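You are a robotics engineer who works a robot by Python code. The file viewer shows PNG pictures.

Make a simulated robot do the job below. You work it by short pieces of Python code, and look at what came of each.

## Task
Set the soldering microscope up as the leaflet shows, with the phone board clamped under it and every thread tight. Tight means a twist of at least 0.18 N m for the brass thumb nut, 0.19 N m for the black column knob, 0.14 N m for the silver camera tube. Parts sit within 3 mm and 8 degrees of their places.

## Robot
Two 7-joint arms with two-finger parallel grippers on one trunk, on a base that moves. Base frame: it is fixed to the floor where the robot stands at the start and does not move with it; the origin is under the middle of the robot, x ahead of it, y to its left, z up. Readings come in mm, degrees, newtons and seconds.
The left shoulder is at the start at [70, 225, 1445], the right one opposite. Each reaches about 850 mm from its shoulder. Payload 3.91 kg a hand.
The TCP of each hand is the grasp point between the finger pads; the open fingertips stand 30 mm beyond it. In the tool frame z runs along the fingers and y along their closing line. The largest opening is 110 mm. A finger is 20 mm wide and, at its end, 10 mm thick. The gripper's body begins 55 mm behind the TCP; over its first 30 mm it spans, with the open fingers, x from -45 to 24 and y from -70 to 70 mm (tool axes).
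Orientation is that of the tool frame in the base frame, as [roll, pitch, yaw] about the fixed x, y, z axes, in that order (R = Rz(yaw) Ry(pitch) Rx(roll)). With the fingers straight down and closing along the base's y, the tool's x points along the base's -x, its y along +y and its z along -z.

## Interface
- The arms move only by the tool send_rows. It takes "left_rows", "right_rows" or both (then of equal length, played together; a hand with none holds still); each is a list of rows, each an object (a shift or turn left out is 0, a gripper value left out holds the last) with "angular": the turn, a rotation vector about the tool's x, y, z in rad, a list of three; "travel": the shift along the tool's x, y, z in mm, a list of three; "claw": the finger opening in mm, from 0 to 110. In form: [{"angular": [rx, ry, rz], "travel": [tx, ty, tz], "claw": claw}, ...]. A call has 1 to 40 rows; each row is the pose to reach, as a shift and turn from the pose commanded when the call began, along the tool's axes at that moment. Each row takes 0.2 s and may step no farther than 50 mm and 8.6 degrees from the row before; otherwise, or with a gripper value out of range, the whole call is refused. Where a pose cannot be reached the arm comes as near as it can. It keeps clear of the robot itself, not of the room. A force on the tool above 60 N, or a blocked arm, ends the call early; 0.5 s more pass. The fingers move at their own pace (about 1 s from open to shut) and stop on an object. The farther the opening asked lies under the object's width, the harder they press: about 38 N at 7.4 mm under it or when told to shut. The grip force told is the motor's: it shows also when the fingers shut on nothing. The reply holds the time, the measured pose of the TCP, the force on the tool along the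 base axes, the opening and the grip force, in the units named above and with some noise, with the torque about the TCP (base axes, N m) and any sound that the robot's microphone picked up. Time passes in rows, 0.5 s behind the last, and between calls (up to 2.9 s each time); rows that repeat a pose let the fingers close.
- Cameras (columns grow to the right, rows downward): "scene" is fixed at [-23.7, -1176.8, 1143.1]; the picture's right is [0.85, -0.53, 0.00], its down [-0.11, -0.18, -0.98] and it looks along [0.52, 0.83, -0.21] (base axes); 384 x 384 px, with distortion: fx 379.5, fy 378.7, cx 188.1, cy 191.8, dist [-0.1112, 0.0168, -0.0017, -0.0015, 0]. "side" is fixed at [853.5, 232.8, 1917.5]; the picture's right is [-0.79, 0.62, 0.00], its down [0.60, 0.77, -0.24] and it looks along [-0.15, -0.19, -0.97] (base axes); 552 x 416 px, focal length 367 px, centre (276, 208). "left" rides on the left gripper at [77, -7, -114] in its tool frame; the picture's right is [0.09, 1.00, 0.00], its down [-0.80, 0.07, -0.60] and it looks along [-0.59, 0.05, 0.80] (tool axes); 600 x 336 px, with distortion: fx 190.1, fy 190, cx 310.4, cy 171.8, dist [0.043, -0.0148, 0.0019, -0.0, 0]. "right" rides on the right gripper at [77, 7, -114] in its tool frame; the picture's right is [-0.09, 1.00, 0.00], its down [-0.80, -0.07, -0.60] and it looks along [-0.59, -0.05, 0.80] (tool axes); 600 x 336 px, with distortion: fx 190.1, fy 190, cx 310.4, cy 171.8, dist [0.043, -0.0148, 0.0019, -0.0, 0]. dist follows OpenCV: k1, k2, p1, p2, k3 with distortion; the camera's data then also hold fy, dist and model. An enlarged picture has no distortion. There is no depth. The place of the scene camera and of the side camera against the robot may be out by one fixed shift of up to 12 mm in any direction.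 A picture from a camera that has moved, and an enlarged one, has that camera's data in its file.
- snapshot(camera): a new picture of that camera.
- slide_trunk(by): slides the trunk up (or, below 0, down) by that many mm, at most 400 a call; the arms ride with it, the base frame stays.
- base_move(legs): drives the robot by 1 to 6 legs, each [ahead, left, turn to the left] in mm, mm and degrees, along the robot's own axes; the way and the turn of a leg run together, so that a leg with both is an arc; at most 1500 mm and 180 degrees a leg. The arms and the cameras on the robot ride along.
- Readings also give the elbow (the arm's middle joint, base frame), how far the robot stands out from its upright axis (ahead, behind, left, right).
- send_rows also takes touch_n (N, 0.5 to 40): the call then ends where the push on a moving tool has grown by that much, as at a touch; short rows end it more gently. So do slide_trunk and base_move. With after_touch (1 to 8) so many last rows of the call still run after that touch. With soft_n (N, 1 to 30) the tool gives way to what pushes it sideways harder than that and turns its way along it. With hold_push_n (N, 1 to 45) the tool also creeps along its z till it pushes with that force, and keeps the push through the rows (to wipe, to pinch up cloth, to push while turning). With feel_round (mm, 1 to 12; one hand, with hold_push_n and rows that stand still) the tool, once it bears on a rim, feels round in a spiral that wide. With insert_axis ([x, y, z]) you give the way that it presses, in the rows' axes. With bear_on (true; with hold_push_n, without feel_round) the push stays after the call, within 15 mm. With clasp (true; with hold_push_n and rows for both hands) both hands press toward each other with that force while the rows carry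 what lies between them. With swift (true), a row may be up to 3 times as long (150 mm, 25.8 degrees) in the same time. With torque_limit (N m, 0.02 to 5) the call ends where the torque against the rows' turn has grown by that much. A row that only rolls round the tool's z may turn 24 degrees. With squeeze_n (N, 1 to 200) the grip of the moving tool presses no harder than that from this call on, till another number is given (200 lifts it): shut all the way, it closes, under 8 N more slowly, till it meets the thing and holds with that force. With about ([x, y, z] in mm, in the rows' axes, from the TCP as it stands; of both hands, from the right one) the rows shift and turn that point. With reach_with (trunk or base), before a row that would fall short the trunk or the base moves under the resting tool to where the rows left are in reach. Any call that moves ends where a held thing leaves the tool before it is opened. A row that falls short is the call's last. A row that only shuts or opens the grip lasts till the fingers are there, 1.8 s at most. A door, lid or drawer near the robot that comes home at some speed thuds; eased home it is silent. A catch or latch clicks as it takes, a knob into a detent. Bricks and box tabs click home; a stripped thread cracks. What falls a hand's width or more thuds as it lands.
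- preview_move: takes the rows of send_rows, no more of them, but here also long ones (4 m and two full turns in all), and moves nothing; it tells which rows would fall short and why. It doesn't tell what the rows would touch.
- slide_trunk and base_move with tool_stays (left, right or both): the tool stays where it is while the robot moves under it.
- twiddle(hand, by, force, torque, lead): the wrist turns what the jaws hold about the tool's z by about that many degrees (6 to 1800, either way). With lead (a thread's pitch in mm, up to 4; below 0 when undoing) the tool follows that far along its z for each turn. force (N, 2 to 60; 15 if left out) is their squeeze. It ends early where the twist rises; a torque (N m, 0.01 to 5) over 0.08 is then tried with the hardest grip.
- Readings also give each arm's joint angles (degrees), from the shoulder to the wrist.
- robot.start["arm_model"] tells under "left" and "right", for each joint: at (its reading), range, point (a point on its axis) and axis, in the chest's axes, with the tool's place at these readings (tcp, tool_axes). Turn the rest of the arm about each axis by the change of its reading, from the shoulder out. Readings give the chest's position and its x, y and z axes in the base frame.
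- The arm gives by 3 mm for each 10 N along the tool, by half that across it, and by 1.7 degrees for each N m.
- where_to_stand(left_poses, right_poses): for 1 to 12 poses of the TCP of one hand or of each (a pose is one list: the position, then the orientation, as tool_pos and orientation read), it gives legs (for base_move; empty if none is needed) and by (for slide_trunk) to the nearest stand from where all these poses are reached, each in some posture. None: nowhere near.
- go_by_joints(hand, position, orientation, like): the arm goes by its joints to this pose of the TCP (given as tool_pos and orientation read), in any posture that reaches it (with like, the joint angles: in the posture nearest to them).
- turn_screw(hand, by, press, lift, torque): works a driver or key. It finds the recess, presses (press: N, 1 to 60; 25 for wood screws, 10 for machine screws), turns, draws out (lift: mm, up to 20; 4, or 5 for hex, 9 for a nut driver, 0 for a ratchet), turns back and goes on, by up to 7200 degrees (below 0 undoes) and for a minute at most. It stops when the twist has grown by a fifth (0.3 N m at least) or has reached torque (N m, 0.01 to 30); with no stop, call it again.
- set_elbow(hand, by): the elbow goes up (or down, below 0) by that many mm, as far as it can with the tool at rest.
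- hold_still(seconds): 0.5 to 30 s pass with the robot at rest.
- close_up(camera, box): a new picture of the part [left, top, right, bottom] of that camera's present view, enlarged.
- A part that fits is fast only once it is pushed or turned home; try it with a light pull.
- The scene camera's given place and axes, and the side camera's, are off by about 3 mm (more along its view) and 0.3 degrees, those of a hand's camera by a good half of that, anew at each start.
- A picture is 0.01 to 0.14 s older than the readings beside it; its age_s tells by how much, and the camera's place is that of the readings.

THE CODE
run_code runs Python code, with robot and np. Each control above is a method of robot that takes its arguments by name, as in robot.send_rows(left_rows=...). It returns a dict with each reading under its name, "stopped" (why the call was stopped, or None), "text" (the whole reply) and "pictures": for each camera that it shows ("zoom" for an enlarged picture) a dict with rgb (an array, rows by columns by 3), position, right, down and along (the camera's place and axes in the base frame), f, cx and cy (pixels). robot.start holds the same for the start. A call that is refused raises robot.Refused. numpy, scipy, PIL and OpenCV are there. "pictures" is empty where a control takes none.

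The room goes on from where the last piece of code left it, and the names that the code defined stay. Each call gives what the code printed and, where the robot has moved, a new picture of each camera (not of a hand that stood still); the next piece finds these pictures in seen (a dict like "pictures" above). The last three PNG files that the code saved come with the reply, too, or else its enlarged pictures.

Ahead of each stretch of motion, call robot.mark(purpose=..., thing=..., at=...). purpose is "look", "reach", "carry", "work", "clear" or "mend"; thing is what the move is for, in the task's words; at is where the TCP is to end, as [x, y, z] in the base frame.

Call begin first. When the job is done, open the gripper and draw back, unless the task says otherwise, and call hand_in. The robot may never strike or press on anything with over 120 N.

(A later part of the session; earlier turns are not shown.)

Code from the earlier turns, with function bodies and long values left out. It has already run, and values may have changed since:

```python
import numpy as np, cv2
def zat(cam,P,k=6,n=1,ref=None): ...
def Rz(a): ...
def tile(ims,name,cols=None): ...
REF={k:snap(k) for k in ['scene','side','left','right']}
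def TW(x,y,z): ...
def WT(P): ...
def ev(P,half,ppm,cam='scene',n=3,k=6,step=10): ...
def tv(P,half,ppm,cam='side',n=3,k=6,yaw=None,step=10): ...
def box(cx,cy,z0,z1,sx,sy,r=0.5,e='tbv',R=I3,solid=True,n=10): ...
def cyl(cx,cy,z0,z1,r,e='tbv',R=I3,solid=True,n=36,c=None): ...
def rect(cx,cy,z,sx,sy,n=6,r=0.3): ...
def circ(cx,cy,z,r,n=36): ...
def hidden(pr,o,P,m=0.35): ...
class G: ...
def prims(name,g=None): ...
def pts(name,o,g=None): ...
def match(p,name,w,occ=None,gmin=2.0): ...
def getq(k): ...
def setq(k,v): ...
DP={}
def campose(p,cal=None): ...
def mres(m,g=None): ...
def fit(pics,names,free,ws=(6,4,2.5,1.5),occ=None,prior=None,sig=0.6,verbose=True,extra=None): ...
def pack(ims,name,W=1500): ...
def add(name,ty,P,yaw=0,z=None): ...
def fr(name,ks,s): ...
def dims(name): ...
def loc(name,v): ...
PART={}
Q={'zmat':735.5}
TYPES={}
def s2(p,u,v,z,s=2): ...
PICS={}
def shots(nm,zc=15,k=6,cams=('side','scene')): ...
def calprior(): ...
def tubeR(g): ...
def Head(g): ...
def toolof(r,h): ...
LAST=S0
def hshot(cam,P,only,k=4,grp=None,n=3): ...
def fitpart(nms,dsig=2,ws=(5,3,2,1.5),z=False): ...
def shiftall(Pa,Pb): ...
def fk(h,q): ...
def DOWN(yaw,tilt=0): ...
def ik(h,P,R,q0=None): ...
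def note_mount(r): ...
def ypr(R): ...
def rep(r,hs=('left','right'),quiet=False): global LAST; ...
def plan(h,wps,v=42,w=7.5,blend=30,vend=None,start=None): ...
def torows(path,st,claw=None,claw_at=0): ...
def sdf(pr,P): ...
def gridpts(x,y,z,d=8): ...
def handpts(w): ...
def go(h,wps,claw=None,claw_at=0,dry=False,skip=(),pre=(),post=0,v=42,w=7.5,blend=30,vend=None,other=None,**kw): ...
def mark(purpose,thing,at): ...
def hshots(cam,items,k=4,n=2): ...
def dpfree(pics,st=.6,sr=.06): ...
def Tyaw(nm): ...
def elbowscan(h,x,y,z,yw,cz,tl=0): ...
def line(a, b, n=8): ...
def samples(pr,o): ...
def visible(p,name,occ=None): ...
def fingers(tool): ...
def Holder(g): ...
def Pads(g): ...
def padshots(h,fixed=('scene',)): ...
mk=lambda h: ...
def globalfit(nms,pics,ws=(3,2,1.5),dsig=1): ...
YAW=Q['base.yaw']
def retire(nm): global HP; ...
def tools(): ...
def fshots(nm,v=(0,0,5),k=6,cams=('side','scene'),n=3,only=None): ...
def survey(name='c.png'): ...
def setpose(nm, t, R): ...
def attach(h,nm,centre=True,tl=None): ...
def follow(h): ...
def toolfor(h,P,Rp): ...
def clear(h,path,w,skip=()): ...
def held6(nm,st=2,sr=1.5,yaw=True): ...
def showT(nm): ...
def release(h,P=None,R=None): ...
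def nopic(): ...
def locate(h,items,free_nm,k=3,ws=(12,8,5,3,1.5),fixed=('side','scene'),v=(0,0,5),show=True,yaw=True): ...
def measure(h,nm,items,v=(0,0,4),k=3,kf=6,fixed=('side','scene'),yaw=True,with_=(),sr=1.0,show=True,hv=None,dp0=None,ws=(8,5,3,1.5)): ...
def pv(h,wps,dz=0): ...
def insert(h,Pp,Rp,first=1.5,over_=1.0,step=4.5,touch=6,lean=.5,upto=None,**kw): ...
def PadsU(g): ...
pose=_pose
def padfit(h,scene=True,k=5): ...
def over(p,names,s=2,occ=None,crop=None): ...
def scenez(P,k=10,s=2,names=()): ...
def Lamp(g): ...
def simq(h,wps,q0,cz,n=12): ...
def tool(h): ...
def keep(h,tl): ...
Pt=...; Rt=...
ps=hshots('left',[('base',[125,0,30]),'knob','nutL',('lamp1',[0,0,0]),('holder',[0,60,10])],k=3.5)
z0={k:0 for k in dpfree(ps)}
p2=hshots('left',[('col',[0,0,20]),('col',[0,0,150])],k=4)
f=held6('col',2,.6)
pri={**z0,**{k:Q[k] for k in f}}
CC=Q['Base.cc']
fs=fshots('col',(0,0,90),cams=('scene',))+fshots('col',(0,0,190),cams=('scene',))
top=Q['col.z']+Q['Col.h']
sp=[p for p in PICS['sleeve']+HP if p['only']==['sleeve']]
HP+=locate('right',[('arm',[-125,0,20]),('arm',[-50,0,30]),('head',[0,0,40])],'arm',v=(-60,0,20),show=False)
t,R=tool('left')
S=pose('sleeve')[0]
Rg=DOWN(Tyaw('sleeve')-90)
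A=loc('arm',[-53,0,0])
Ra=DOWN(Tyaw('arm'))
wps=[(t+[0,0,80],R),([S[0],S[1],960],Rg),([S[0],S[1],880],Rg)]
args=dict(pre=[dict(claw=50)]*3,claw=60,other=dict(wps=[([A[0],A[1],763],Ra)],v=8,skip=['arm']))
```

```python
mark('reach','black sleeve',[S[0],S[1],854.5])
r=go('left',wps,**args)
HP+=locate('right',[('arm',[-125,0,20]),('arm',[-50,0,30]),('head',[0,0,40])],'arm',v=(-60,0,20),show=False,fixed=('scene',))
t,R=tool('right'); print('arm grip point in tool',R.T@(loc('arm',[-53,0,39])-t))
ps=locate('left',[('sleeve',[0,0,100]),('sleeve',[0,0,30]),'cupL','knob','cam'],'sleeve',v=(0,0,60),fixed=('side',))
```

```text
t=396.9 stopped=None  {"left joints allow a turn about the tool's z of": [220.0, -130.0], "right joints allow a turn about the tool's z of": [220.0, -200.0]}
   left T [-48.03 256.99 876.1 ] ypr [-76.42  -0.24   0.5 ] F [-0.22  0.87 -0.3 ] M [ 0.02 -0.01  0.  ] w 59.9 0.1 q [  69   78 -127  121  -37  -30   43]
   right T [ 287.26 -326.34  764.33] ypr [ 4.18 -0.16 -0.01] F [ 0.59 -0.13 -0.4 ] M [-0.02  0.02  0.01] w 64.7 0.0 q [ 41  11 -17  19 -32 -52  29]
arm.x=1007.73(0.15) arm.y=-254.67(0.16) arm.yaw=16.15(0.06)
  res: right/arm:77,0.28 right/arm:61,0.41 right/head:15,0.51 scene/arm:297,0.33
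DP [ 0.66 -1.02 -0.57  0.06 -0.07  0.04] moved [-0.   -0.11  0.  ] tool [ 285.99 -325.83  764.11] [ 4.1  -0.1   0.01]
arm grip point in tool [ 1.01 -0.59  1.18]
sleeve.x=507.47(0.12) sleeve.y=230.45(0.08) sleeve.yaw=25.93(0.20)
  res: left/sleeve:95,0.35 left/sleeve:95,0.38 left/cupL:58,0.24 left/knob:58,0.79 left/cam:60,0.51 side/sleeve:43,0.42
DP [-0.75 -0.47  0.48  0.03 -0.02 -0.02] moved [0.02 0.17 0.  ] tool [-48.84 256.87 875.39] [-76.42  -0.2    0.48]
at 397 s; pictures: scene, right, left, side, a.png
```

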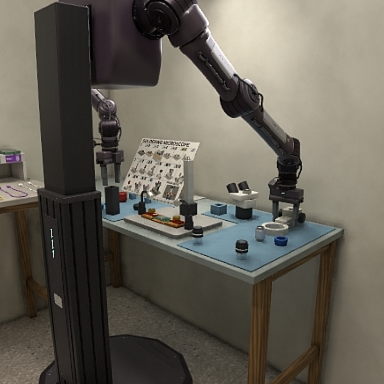

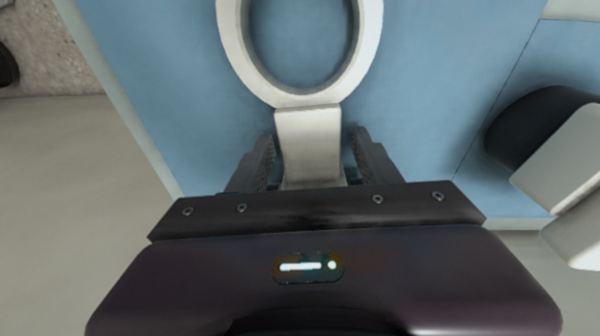

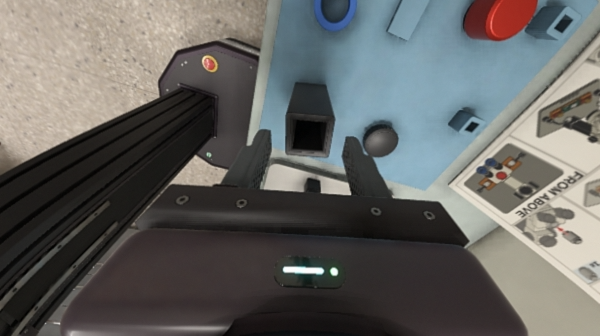

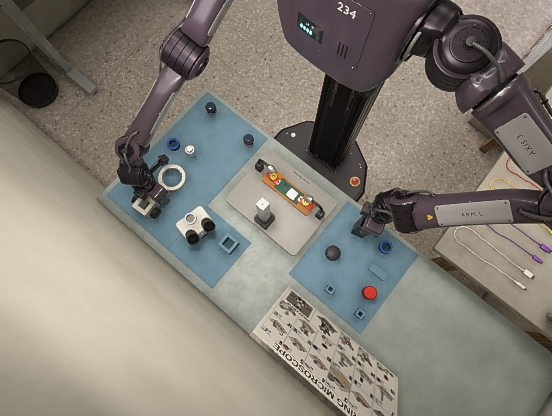

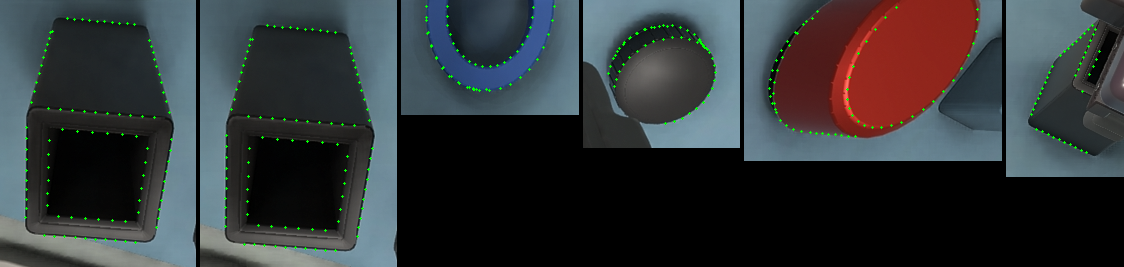

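```python
HP+=ps; tr=tool('right'); print(LAST['left_elbow'])
S=pose('sleeve')[0]; Rg=DOWN(Tyaw('sleeve')-90)
r=go('left',[([S[0],S[1],854.3],Rg)],v=9)
ps=locate('left',[('sleeve',[0,0,70]),'cupL','knob'],'sleeve',v=(0,0,60),fixed=('side',),show=False)
tl=tool('left'); d=tl[1].T@(loc('sleeve',[0,0,110.8])-tl[0]); print(d)
if abs(d[0])<3 and abs(d[1])<2 and 18<d[2]<21.5:
    r=rep(robot.send_rows(left_rows=[dict(claw=0)],right_rows=[dict(claw=0)]))
    attach('left','sleeve',tl=tl); attach('right','arm',tl=tr)
    up=r['trunk travel left (down, up)'][1]; print(up)
    mark('carry','black sleeve',tl[0]+[0,0,up])
    r=rep(robot.slide_trunk(by=float(up)))
    follow('left');follow('right')
    Pt,Rt=toolfor('left',TW(CC,0,955),Rz(YAW))
    wps=[(TW(-20,215,1060),DOWN(-80)),(Pt+Rz(YAW)@[-30,45,30],Rt),(Pt+[0,0,30],Rt),(Pt,Rt)]
    go('left',wps,dry=True,v=32)
nopic()
```

```text
[376.5, 408.9, 1336.9]
t=398.6 stopped=None  {"left joints allow a turn about the tool's z of": [220.0, -130.0]}
   left T [-47.39 257.37 853.71] ypr [-76.45  -0.04  -0.24] F [ 0.27 -0.16 -0.5 ] M [-0.   -0.02  0.03] w 59.9 0.1 q [  61   74 -122  117  -35  -30   42]
sleeve.x=507.42(0.14) sleeve.y=230.31(0.11) sleeve.yaw=25.94(0.27)
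  res: left/sleeve:93,0.43 left/cupL:57,0.20 left/knob:56,0.71 side/sleeve:25,0.32
DP [-1.3  -0.08  0.4  -0.06 -0.03  0.03] moved [-0.04 -0.14  0.  ] tool [-48.59 256.65 853.41] [-76.5   -0.05  -0.18]
[ 0.38  0.53 18.69]
t=399.9 stopped=None  {'left_mean force': [0.25, 0.26, 1.36], 'right_mean force': [-0.59, -0.54, -0.15], "left joints allow a turn about the tool's z of": [220.0, -130.0], "right joints allow a turn about the tool's z of": [220.0, -200.0]}
   left T [-47.32 256.84 854.46] ypr [-76.48   0.19  -0.13] F [0.51 1.42 2.5 ] M [0.06 0.01 0.01] w 40.9 37.5 q [  61   74 -122  117  -36  -30   42]
   right T [ 286.4  -326.22  764.4 ] ypr [ 4.11 -0.01 -0.03] F [-1.98 -1.11  0.4 ] M [ 0.08 -0.24 -0.03] w 43.5 38.0 q [ 41  10 -17  19 -32 -52  28]
sleeve in tool [  0.07   0.35 129.49]
arm in tool [-51.92  -0.75  40.27]
67.0
t=401.3 stopped=None  {}
   left T [-47.72 256.05 921.13] ypr [-76.38   0.31  -0.09] F [ 0.   0.  -1.4] M [ 0.01  0.01 -0.02] w 40.9 38.3 q [  61   74 -122  117  -35  -30   42]
   right T [ 287.   -326.49  830.75] ypr [4.14 0.19 0.06] F [ 0.12  0.08 -6.  ] M [-0.01  0.11  0.02] w 43.5 37.6 q [ 40  11 -17  19 -32 -52  29]
left 17 rows; clear *col:10 *mat:76 *cupL:81 *knob:88 *lamp1:91 col:93
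   every row is in reach
at 401 s; pictures: scene, right, left, side, a.png
```

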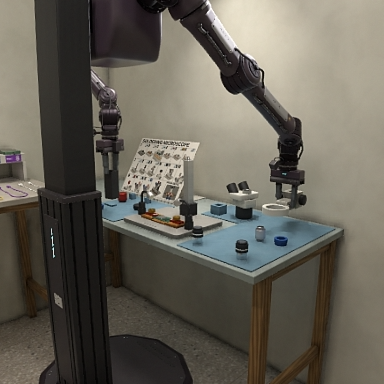

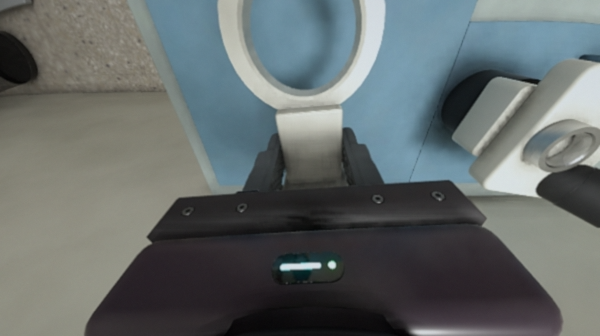

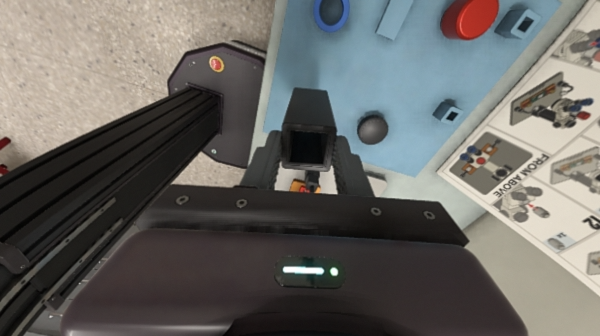

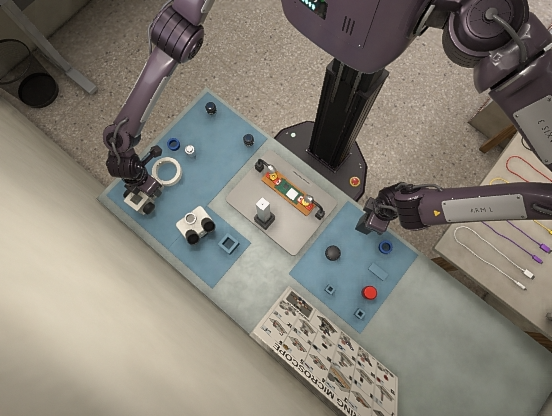

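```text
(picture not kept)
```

```python
mark('carry','black sleeve',Pt)
r=go('left',wps,v=32)
follow('left')
ps=hshots('left',[('base',[125,0,30]),'nutL',('holder',[0,60,10]),'nutR',('col',[0,0,120]),'colst'],k=4); z0={k:0 for k in dpfree(ps)}
fit(ps,list(PART),dpfree(ps,1.5,.1),ws=(12,8,5,3,1.5),prior=z0,verbose=False); follow('left'); showT('sleeve')
p2=hshots('left',[('sleeve',[0,0,60])],k=3.5); fs=fshots('sleeve',(0,0,10),cams=('scene',),only=['sleeve','col'])+fshots('sleeve',(0,0,10),cams=('side',),only=['sleeve','col'])
f=held6('sleeve',2,.6); pri={**z0,**{k:Q[k] for k in f}}
fit(p2+fs,['sleeve'],f,ws=(8,5,3),prior=pri,verbose=False)
fit(ps+p2+fs,list(PART),{**f,**dpfree(ps,1.5,.1),'col.rx':.3,'col.ry':.3},ws=(3,1.5),prior=pri); showT('sleeve'); showT('col'); print(WT(loc('col',[0,0,210])),WT(tool('left')[0]),ypr(tool('left')[1]))
pack([over(p2[0],['col','sleeve'],1.5,crop=30),over(fs[0],['col','sleeve'],2,crop=30),over(fs[1],['col','sleeve'],2,crop=40)],'a.png')
```

```text
t=405.8 stopped=None  {"left joints allow a turn about the tool's z of": [270.0, -90.0]}
   left T [ 125.17    1.38 1082.96] ypr [-89.94  -0.18  -0.34] F [ 0.64  0.58 -1.  ] M [-0.05  0.    0.  ] w 40.9 37.5 q [  93   22 -112  107  -69   -4   84]
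sleeve T [124.99   1.65 954.26] yaw 0.17 lean x 0.01 y -0.20
sleeve.x=731.05(0.14) sleeve.y=17.04(0.13) sleeve.z=953.48(0.12) sleeve.rx=0.17(0.08) sleeve.ry=-0.30(0.11) sleeve.yaw=12.45(0.28) col.rx=0.06(0.08) col.ry=-0.04(0.04)
  res: left/base:73,0.37 left/nutL:66,0.38 left/holder:55,0.22 left/nutR:84,0.79 left/col:30,0.29 left/colst:80,0.18 left/sleeve:76,0.68 scene/sleeve:72,0.30 scene/col:94,0.89 side/sleeve:37,0.15 side/col:29,0.17
sleeve T [125.15   1.35 953.48] yaw 0.21 lean x -0.33 y -0.10
col T [125.16   0.   738.  ] yaw 0.00 lean x -0.05 y -0.05
[124.99  -0.19 948.  ] [ 124.3     0.96 1083.46] [-89.99  -0.11  -0.32]
at 406 s; pictures: scene, left, side, a.png
```

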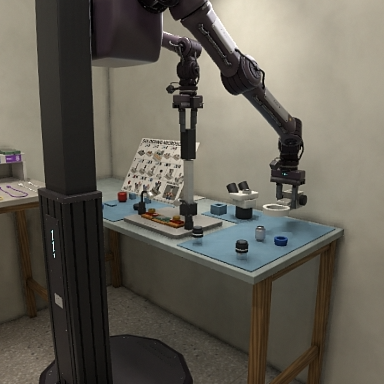

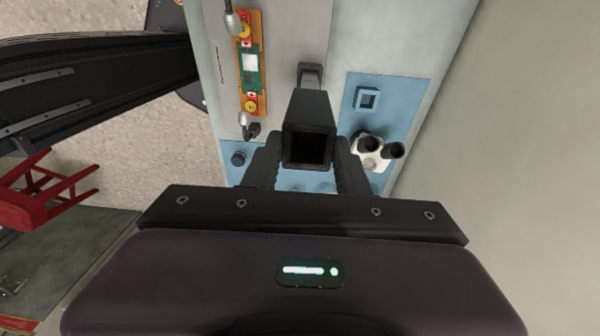

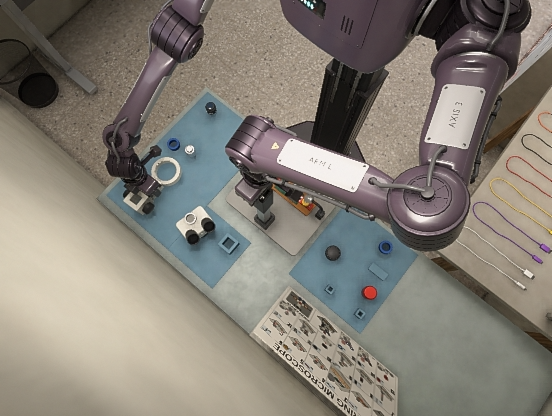

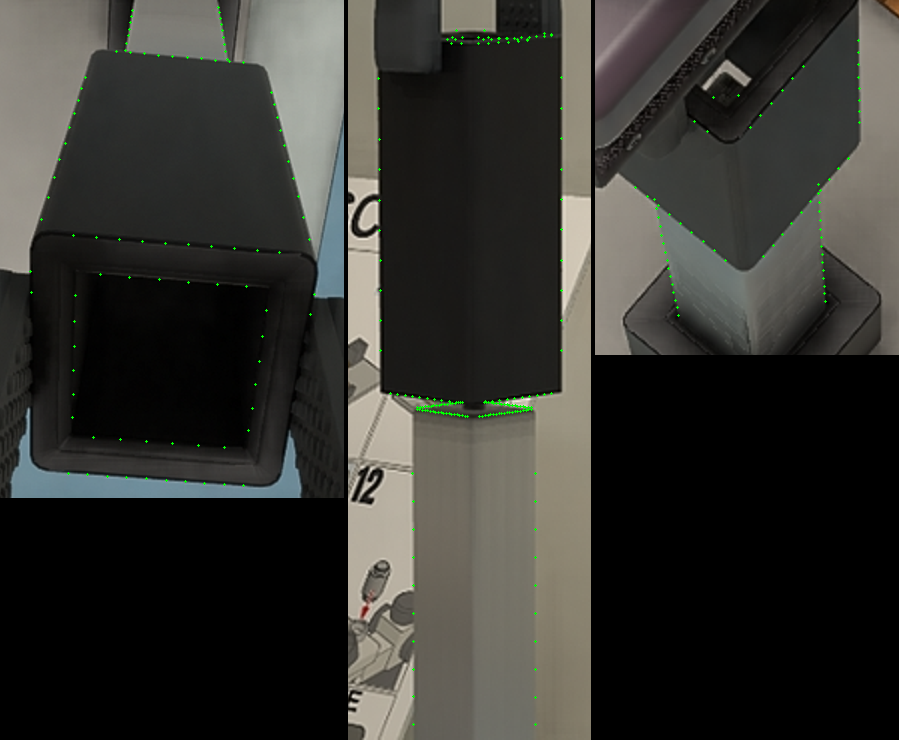

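```python
Q['col.rx']=Q['col.ry']=0
mark('carry','black sleeve',TW(CC,0,913))
r=insert('left',TW(CC-.1,-.1,783),Rz(YAW),first=2,over_=1.2,touch=10,lean=.8,step=9)
fs=fshots('sleeve',(0,0,90),cams=('scene',),only=['sleeve'])
fit(fs,['sleeve'],{'sleeve.z':2,'sleeve.x':.5,'sleeve.y':.5},ws=(5,3,1.5)); showT('sleeve')
over(fs[0],['sleeve','col'],2,crop=80).save('a.png')
```

```text
to go 170.5 lateral [-0.09 -1.45  0.  ]
t=413.7 stopped=None  {"left joints allow a turn about the tool's z of": [260.0, -290.0]}
   left T [126.75  -0.36 912.67] ypr [-90.03   0.05  -0.32] F [0.16 1.19 3.  ] M [0.01 0.15 0.01] w 40.9 37.7 q [  74   13 -122   83  -53  -12   70]
sleeve T [127.24   0.05 782.68] yaw 0.17 lean x -0.17 y -0.11
sleeve.z=783.82(0.22) sleeve.x=732.40(0.31) sleeve.y=16.78(0.43)
  res: scene/sleeve:44,0.33
sleeve T [126.42   0.81 783.82] yaw 0.17 lean x -0.17 y -0.11
at 414 s; pictures: scene, left, side, a.png
```

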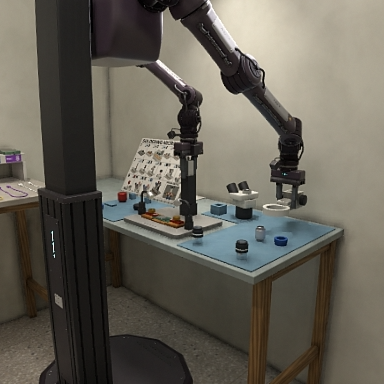

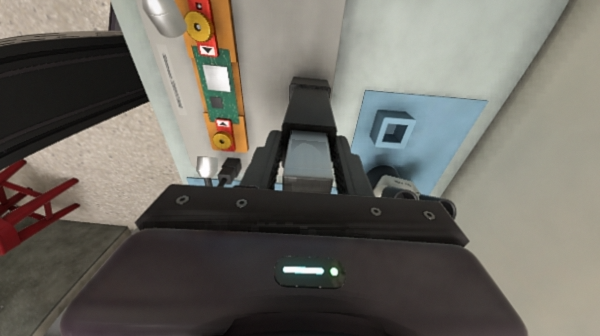

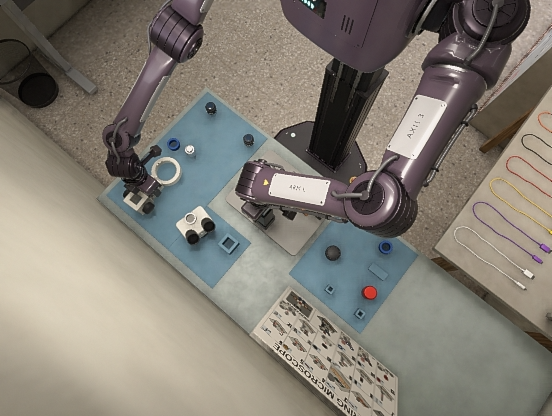

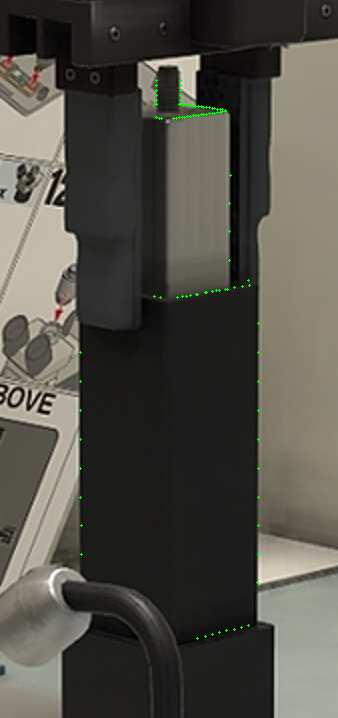

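```python
release('left',TW(CC,0,783.1),Rz(YAW))
t,R=tool('left'); Kn=pose('knob')[0]
Pt,Rt=toolfor('right',TW(CC,0,955),Rz(YAW))
wps=[(TW(240,-290,950),DOWN(3)),(Pt+Rz(YAW)@[25,-70,32],Rt),(Pt+[0,0,32],Rt),(Pt,Rt)]
args=dict(v=25,other=dict(pre=[dict(claw=58)]*3,wps=[(t+[0,0,25],R),(TW(125,110,965),R),([Kn[0],Kn[1],880],DOWN(-90)),([Kn[0],Kn[1],790],DOWN(-90))],claw=66))
go('right',wps,dry=True,**args); nopic()
```

```text
right 23 rows; clear *col:15 col:33 *tube:58 *wall:60 *sleeve:62 *mat:72
left 15 rows; clear sleeve:11 col:17 knob:19 mat:36 lst1:57 lamp1:60
   every row is in reach
at 414 s; pictures: scene, side, a.png
```

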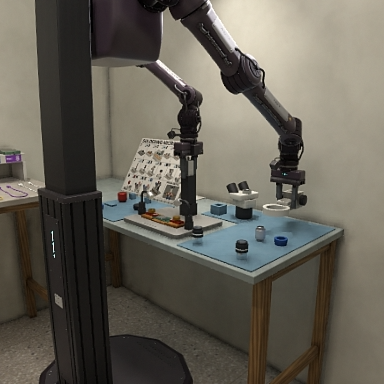

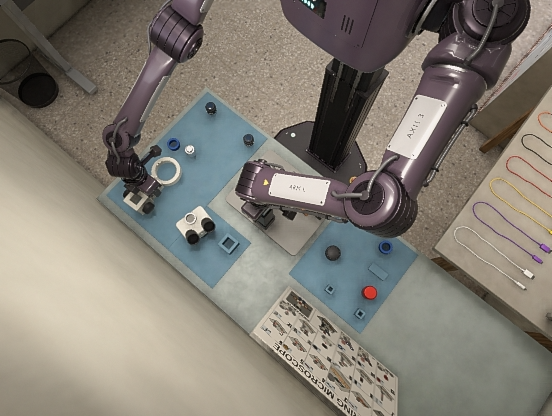

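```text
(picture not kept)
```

```python
mark('carry','focus arm',Pt)
r=go('right',wps,**args)
follow('right')
ps=hshots('right',['board','nutL','nutR',('holder',[0,-60,10]),('lamp2',[0,0,0]),('base',[0,128,10])],k=4); z0={k:0 for k in dpfree(ps)}
fit(ps,list(PART),dpfree(ps,1.5,.1),ws=(12,8,5,3,1.5),prior=z0,verbose=False); follow('right'); showT('arm')
p2=hshots('right',[('arm',[-100,0,20])],k=1.8)+hshots('right',[('arm',[-50,0,30])],k=3); fs=fshots('arm',(-50,0,0),cams=('scene',),k=5.5,only=['arm','col','sleeve'])+fshots('arm',(-20,0,20),cams=('side',),k=5,only=['arm'])
f=held6('arm',2,.6); pri={**z0,**{k:Q[k] for k in f}}
fit(p2+fs,['arm'],f,ws=(8,5,3),prior=pri,verbose=False)
fit(ps+p2+fs,list(PART),{**f,**dpfree(ps,1.5,.1),'col.rx':.3,'col.ry':.3},ws=(3,1.5),prior=pri); showT('arm'); print(WT(loc('col',[0,0,210])),WT(tool('right')[0]),ypr(tool('right')[1]))
pack([over(fs[0],['col','arm','sleeve'],2,crop=30),over(fs[1],['arm','col'],1.6,crop=20),over(p2[0],['arm'],1,crop=30)],'a.png')
```

```text
t=420.1 stopped=None  {"left joints allow a turn about the tool's z of": [220.0, -290.0], "right joints allow a turn about the tool's z of": [180.0, -30.0]}
   right T [ 72.9    1.62 994.61] ypr [-0.26 -0.26  0.12] F [ 0.2  -0.04 -6.3 ] M [-0.03  0.09  0.04] w 43.5 38.0 q [  1  -3 -42  96 -11 -99  54]
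   left T [ 69.09 236.55 789.67] ypr [-90.33   0.05   0.14] F [-0.31 -0.03  0.2 ] M [0.   0.   0.01] w 66.0 0.0 q [  54   42 -122   75  -30  -13   33]
arm T [123.92  -0.01 955.46] yaw -0.42 lean x -0.13 y 0.12
arm.x=730.67(0.07) arm.y=17.26(0.12) arm.z=955.30(0.10) arm.rx=-0.16(0.11) arm.ry=-0.22(0.05) arm.yaw=11.82(0.05) col.rx=0.38(0.14) col.ry=-0.23(0.11)
  res: right/lamp2:58,0.76 right/base:59,0.24 right/arm:85,0.24 right/arm:34,0.19 scene/arm:309,0.29 scene/col:80,0.33 scene/sleeve:52,0.64 side/arm:249,0.36
arm T [124.83   1.64 955.3 ] yaw -0.43 lean x -0.18 y 0.20
[124.06  -1.17 947.99] [ 71.65   1.74 995.15] [-0.23 -0.28  0.25]
at 420 s; pictures: scene, right, left, side, a.png
```

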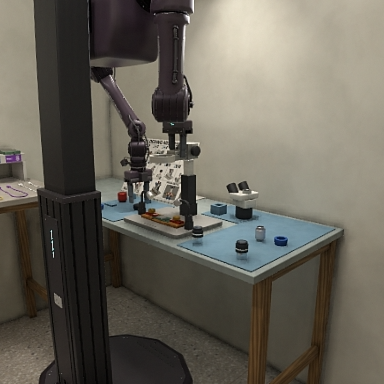

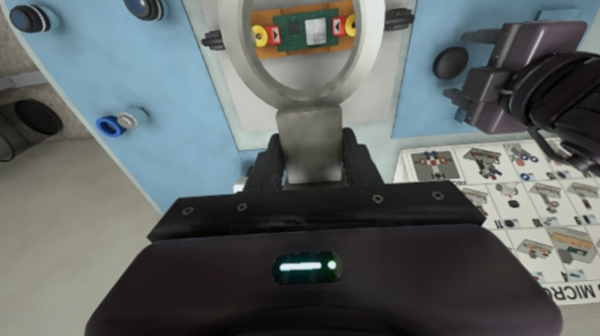

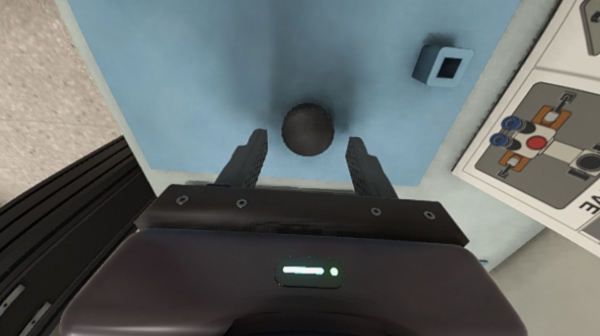

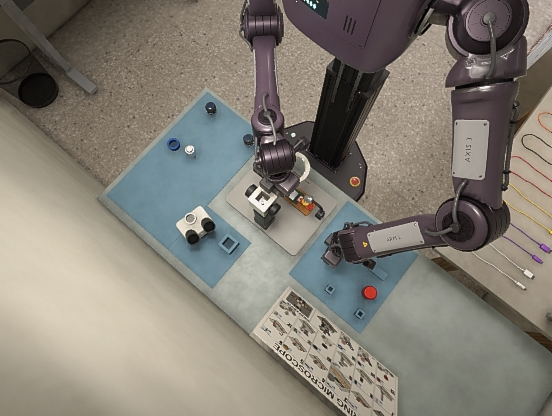

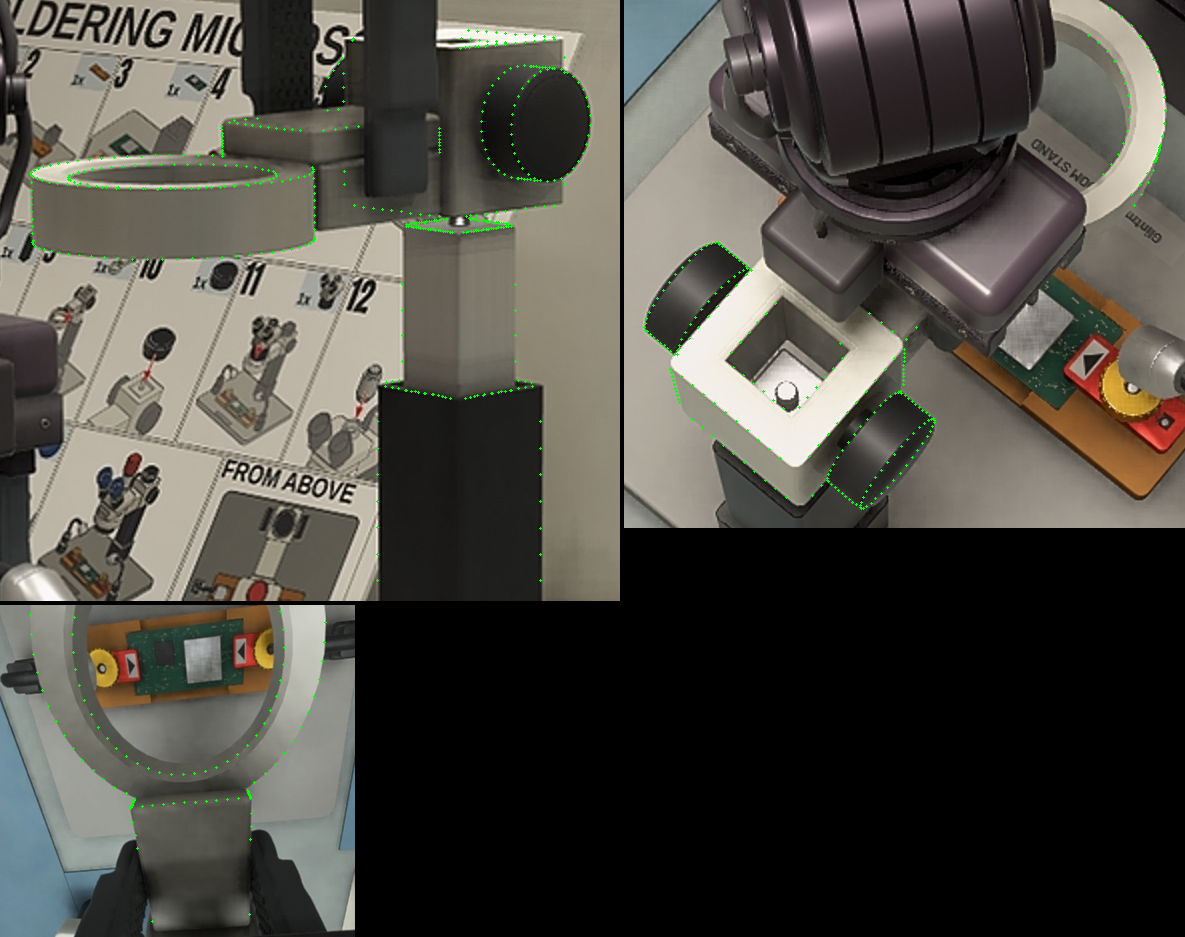

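```python
def Stud(g): return [cyl(0,0,0,g('h',14.6),g('r',3.85),'v'),circ(0,0,g('h'),g('r2',2.9),24),circ(0,0,0,g('r'),24)]
TYPES['Stud']=Stud; add('stud','Stud',loc('col',[0,0,210]),YAW,948)
zs=zat('side',loc('col',[0,0,217]),k=12,n=4,ref=REF['side']); zs.update(only=['stud'],occ=['stud'])
zc=zat('scene',loc('col',[0,0,205]),k=10,n=4,ref=REF['scene']); zc.update(only=['col'])
def tie(): return (loc('col',[0,0,210])[:2]-pose('stud')[0][:2])/.02
prims('stud')
fit([zs,zc],['stud','col'],{'stud.x':2,'stud.y':2,'col.rx':.5,'col.ry':.5},ws=(8,5,3,2),extra=tie); print(WT(loc('col',[0,0,210]))); showT('col')
pack([over(zs,['stud','col'],2.5,occ=['stud'],crop=None).crop((440,270,940,770)),over(zc,['col','arm'],1.6)],'a.png')
del PART['stud']
```

```text
stud.x=731.31(0.07) stud.y=15.71(0.09) col.rx=0.01(0.02) col.ry=-0.01(0.02)
  res: side/stud:54,0.51 scene/col:82,0.66
[125.12  -0.01 948.  ]
col T [125.16   0.   738.  ] yaw 0.00 lean x -0.01 y -0.00
at 420 s; pictures: a.png
```

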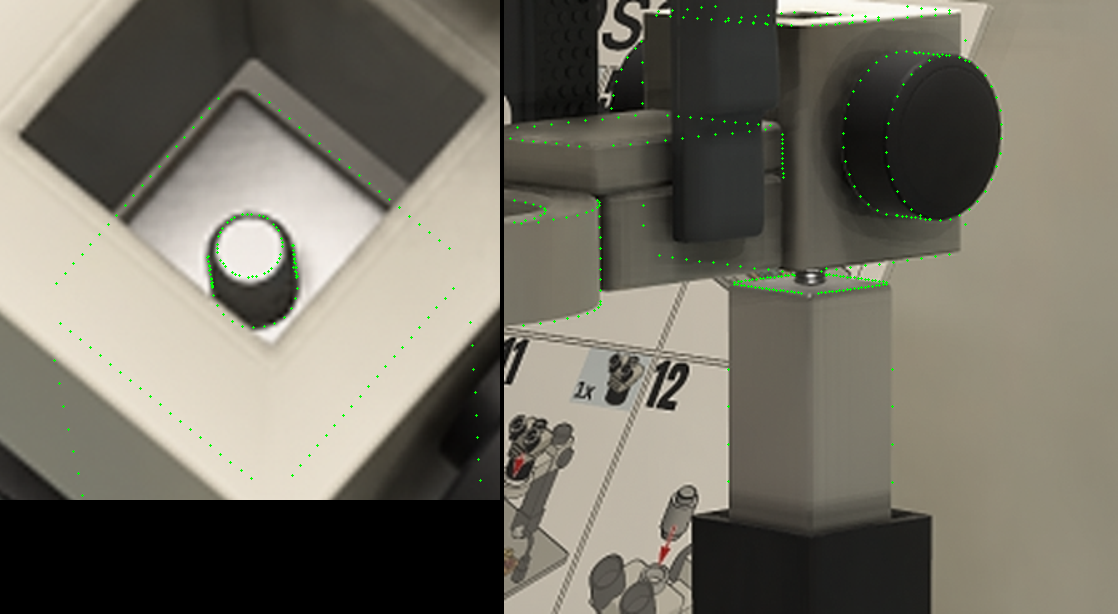

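```python
Q['col.rx']=Q['col.ry']=0
mark('carry','focus arm',TW(72,0,933))
r=insert('right',TW(125.15,0,893.5),Rz(YAW),first=2.5,over_=2,touch=14,lean=1,step=5)
fs=fshots('arm',(-50,0,0),cams=('scene',),k=5.5,only=['arm'])+fshots('arm',(-20,0,20),cams=('side',),k=5,only=['arm'])
fit(fs,['arm'],held6('arm',2,.6),ws=(5,3,1.5)); showT('arm')
pack([over(fs[0],['arm'],2,crop=50),over(fs[1],['arm'],1.4,crop=20)],'a.png')
```

```text
to go 61.8 lateral [ 0.32 -1.64  0.  ]
t=424.0 stopped=None  {"right joints allow a turn about the tool's z of": [130.0, -360.0]}
   right T [ 73.67  -0.43 932.67] ypr [ 0.28 -0.32 -0.03] F [-0.21  0.45 -1.9 ] M [-0.02  0.06 -0.02] w 43.5 38.0 q [  2  -1 -43  87 -11 -89  54]
arm T [126.88   0.14 892.86] yaw 0.08 lean x -0.22 y -0.08
arm.x=731.80(0.08) arm.y=15.86(0.12) arm.z=892.80(0.11) arm.rx=0.13(0.12) arm.ry=-0.15(0.05) arm.yaw=12.26(0.06)
  res: scene/arm:304,0.28 side/arm:249,0.29
arm T [125.64   0.03 892.8 ] yaw 0.01 lean x -0.18 y -0.09
at 424 s; pictures: scene, right, side, a.png
```

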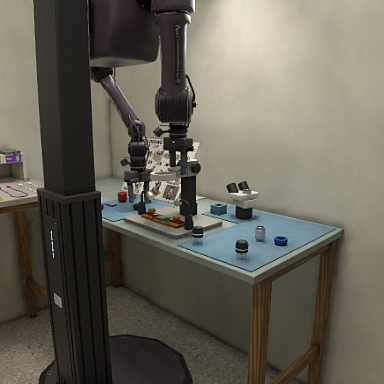

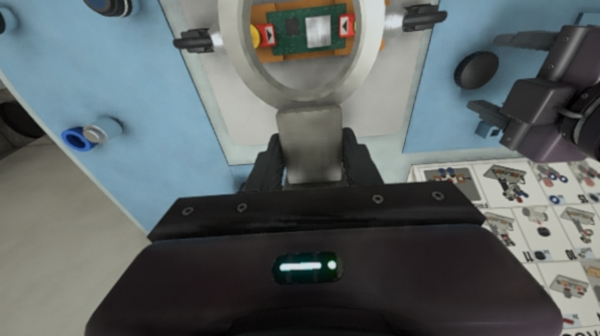

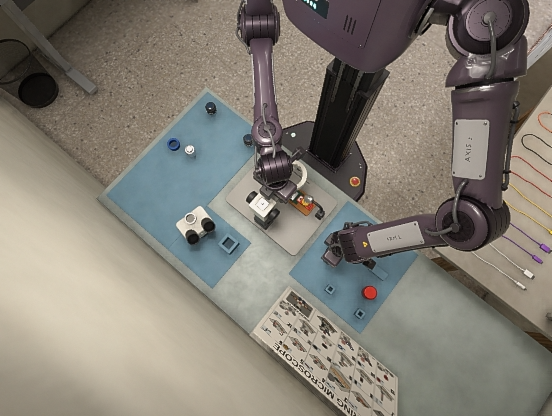

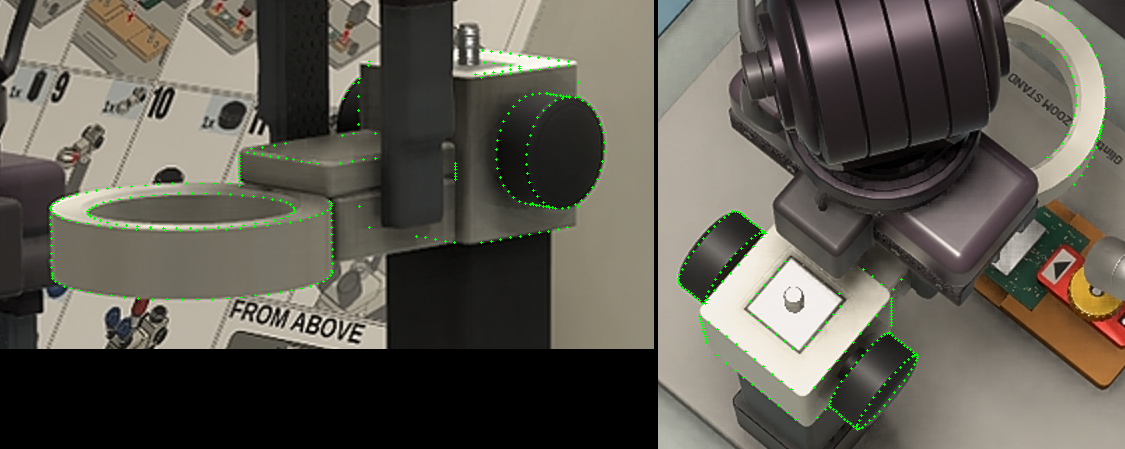

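```python
release('right',TW(125.4,0,892.9),Rz(YAW)); Q['Sleeve.h']=110.6; Q['sleeve.z']=783
HP+=locate('left',['knob','lst1'],'knob',yaw=False,fixed=('scene',),k=2.5)
t,R=tool('right'); Hh=loc('head',[-5,0,0]); Rg=DOWN(Tyaw('head')); Kn=pose('knob')[0]
wps=[(t+[0,0,85],R),([Hh[0],Hh[1],975],DOWN(-92)),([Hh[0],Hh[1],885],Rg)]
args=dict(pre=[dict(claw=64)]*3,claw=110,claw_at=1,other=dict(wps=[([Kn[0],Kn[1],759],DOWN(-90))],v=8,skip=['knob']))
go('right',wps,dry=True,**args)
print(pv('right',[(72,0,1015,0),(281,-142,975,-92),(281,-142,834,-101),(281,-142,900,-101),(150,-160,1050,-50),(-5,-20,1050,0),(-5,0,975,0)]))
```

```text
knob.x=625.80(0.17) knob.y=235.31(0.24)
  res: left/knob:66,0.48 left/lst1:81,0.35 scene/knob:43,0.19
DP [-0.51  0.42  0.35  0.01  0.02 -0.01] moved [-0.02  0.3   0.  ] tool [ 68.5  236.01 789.63] [-90.31   0.03   0.14]
right 22 rows; clear head:20 col:24 arm:25 sleeve:46 wall:61 lamp1:99
left 7 rows; clear mat:5 lst1:49 lamp1:55 base:72 cam:97 cupL:107
   every row is in reach
every row is in reach
at 424 s; pictures: scene, side, a.png
```

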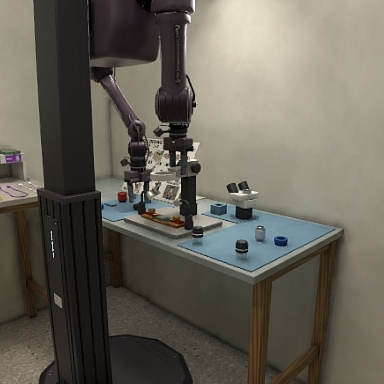

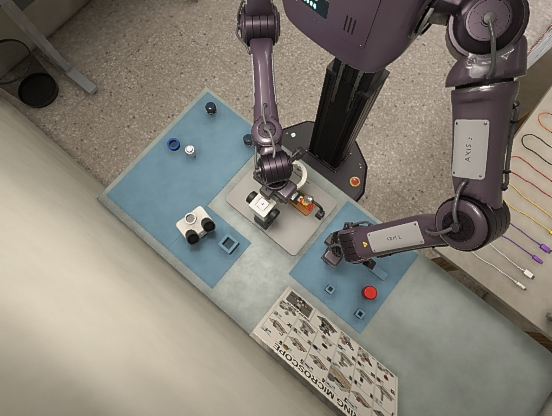

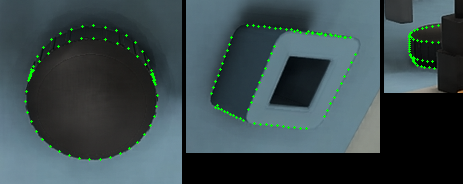

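```python
mark('reach','black column knob',[Kn[0],Kn[1],759])
r=go('right',wps,**args)
ps=hshots('left',['knob','lst1'],k=3); fit(ps,list(PART),dpfree(ps,1.5,.1),ws=(12,8,5,3,1.5),prior={k:0 for k in dpfree(ps)}); HP+=ps
tl=tool('left'); print('knob in tool',tl[1].T@(pose('knob')[0]-tl[0]))
ps=hshots('right',['colst',('head',[-44,29,125]),('head',[-44,-29,125]),('head',[0,0,100]),('base',[125,0,30])],k=3)
fit([ps[0],ps[-1]],list(PART),dpfree(ps,1.5,.1),ws=(12,8,5,3,1.5),prior={k:0 for k in dpfree(ps)}); print(DP[ps[0]['grp']])
pack([over(p,p['only'],1.2) for p in ps[1:4]]+[over(ps[0],['colst'],1,crop=20)],'a.png')
```

```text
t=428.8 stopped=None  {"left joints allow a turn about the tool's z of": [220.0, -290.0], "right joints allow a turn about the tool's z of": [0.0, -360.0]}
   right T [ 280.56 -140.85  883.25] ypr [-100.51    0.08   -0.02] F [ 0.12  0.08 -0.2 ] M [0.02 0.03 0.03] w 110.2 0.0 q [ 28 -10 -11  44  13 -73 103]
   left T [ 69.19 237.88 758.48] ypr [-89.8   -0.13  -0.09] F [ 0.2  -0.04  0.  ] M [ 0.01 -0.01 -0.01] w 66.0 0.1 q [  50   37 -121   66  -27  -11   33]

  res: left/knob:65,0.44 left/lst1:78,0.36
knob in tool [-0.33 -0.43 35.02]

  res: right/colst:44,0.22 right/base:53,0.26
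[-0.17 -0.3  -0.25 -0.06 -0.07  0.06]
at 429 s; pictures: scene, right, left, side, a.png
```

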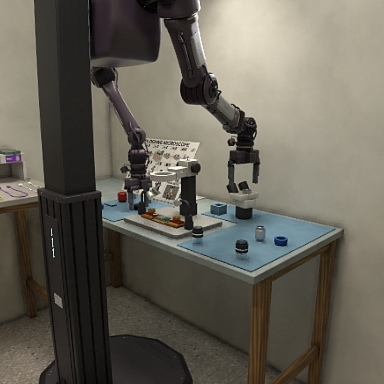

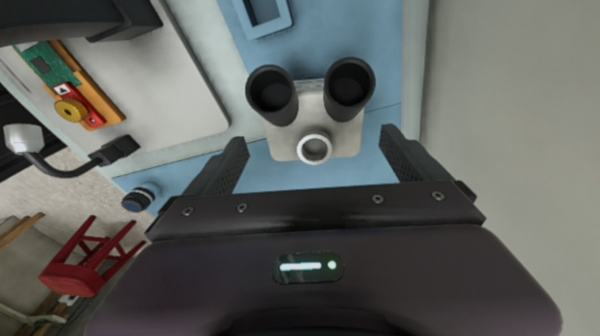

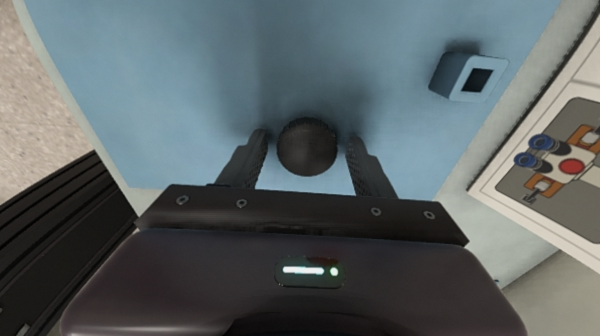

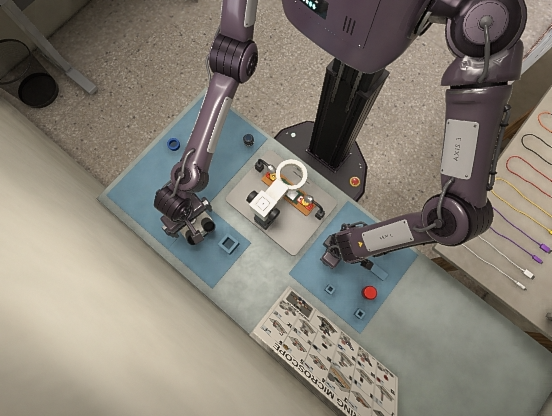

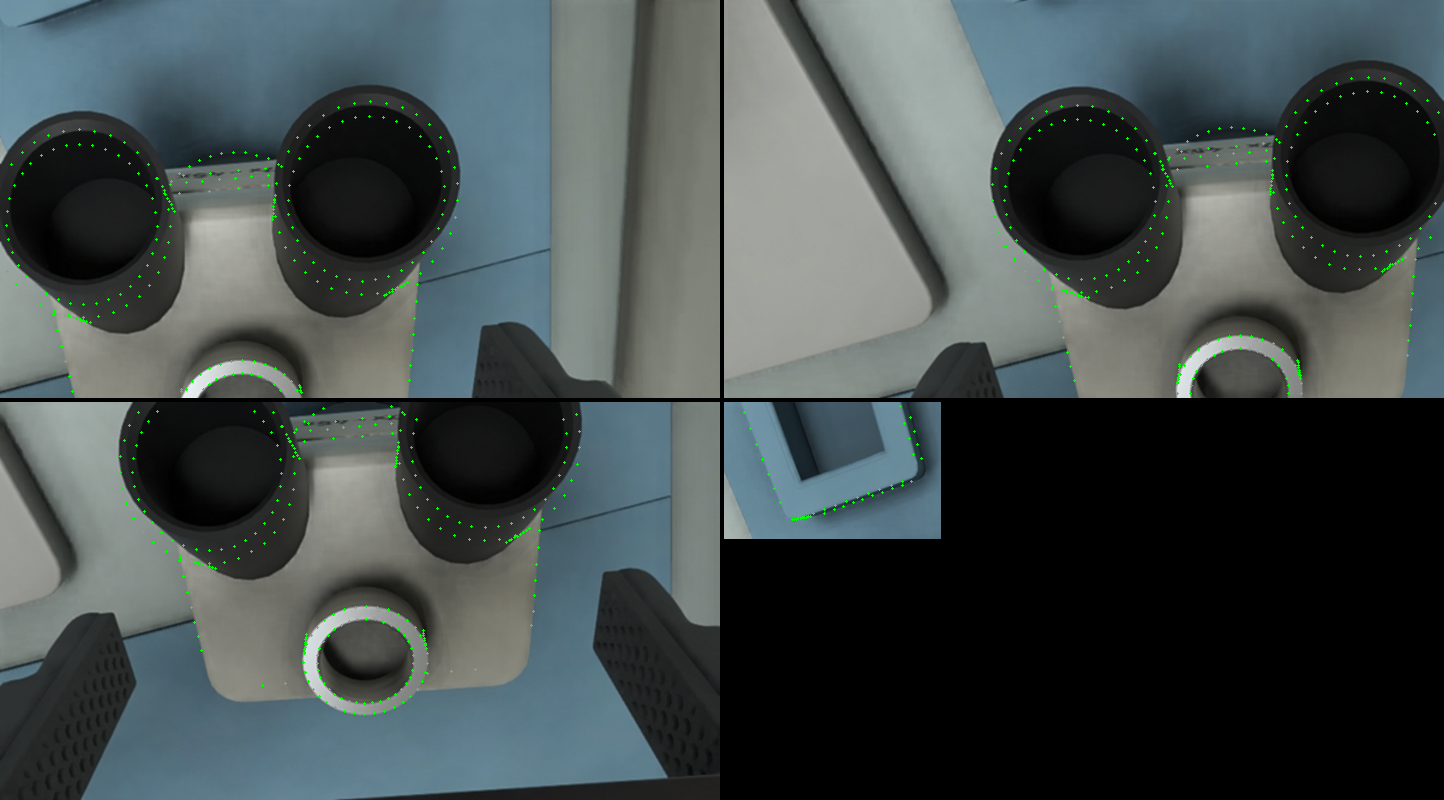

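```python
def Head(g):
    R=tubeR(g); a=R[:,2]
    out=[cyl(0,0,g('h0',2),g('h1'),g('r1'),'v',n=48),box(g('x2'),0,g('h1'),g('h2'),g('l2'),g('w2'),4,'bv'),box(g('x3'),0,g('h2')+1,g('h3')-1,g('l3'),g('w3'),9,'tb'),cyl(g('px'),0,g('h3'),g('h4'),g('pr'),'tv'),circ(g('px'),0,g('h4'),g('pi'))]
    for s in(1,-1):
        top=np.array([g('ex'),s*g('ey'),g('ez')])
        out+=[cyl(0,0,0,30,g('er'),'tv',R=R,c=top-15*a),dict(cyl(0,0,0,0,g('ei'),'t',R=R,c=top-g('ec',1)*a,solid=False),up=3)]
    return out
TYPES['Head']=Head
Q.update({'Head.ex':-48,'Head.tilt':30,'Head.ez':129,'Head.x3':-5.5,'Head.l3':70,'Head.w3':95}); prims('head')
hp=PICS['head']+ps[1:4]+[p for p in HP if p['only']==['head']]
fit(hp,['head'],{k:3 for k in['Head.ex','Head.ez','Head.tilt']},ws=(10,7,5,3),verbose=False)
fit(hp+[ps[0],ps[-1]],['head','colst','base'],{**fr('head','x y yaw',1),**{k:1.5 for k in dims('head')},**dpfree(ps,1,.1)},ws=(4,3,2,1.5),prior={k:0 for k in dpfree(ps)}); showT('head')
pack([over(p,['head'],1.6 if p['cam']!='right' else 1.2,crop=15) for p in hp[:5]],'a.png')
```

```text
head.x=914.23(0.04) head.y=-94.96(0.26) head.yaw=-88.88(0.04) Head.tilt=34.74(0.22) Head.h0=2.00(1.50) Head.h1=48.80(0.29) Head.r1=32.64(0.10) Head.x2=-0.35(0.30) Head.h2=78.10(0.13) Head.l2=69.87(0.32) Head.w2=59.88(0.30) Head.x3=-4.99(0.27) Head.h3=98.89(0.15) Head.l3=73.47(0.18) Head.w3=95.72(0.14) Head.px=12.97(0.27) Head.h4=111.94(0.09) Head.pr=16.97(0.04) Head.pi=13.16(0.05) Head.ex=-47.80(0.27) Head.ey=29.02(0.04) Head.ez=125.15(0.15) Head.er=18.39(0.03) Head.ei=15.19(0.03) Head.ec=1.43(0.11)
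  res: side/head:310,0.11 scene/head:248,0.18 right/head:210,0.09 right/head:230,0.09 right/head:227,0.11 right/head:50,0.32 right/head:29,0.16 right/head:8,0.45 right/colst:45,0.28 right/base:52,0.31
head T [ 280.41 -146.97  723.93] yaw -101.12 lean x 0.00 y 0.00
at 429 s; pictures: a.png
```

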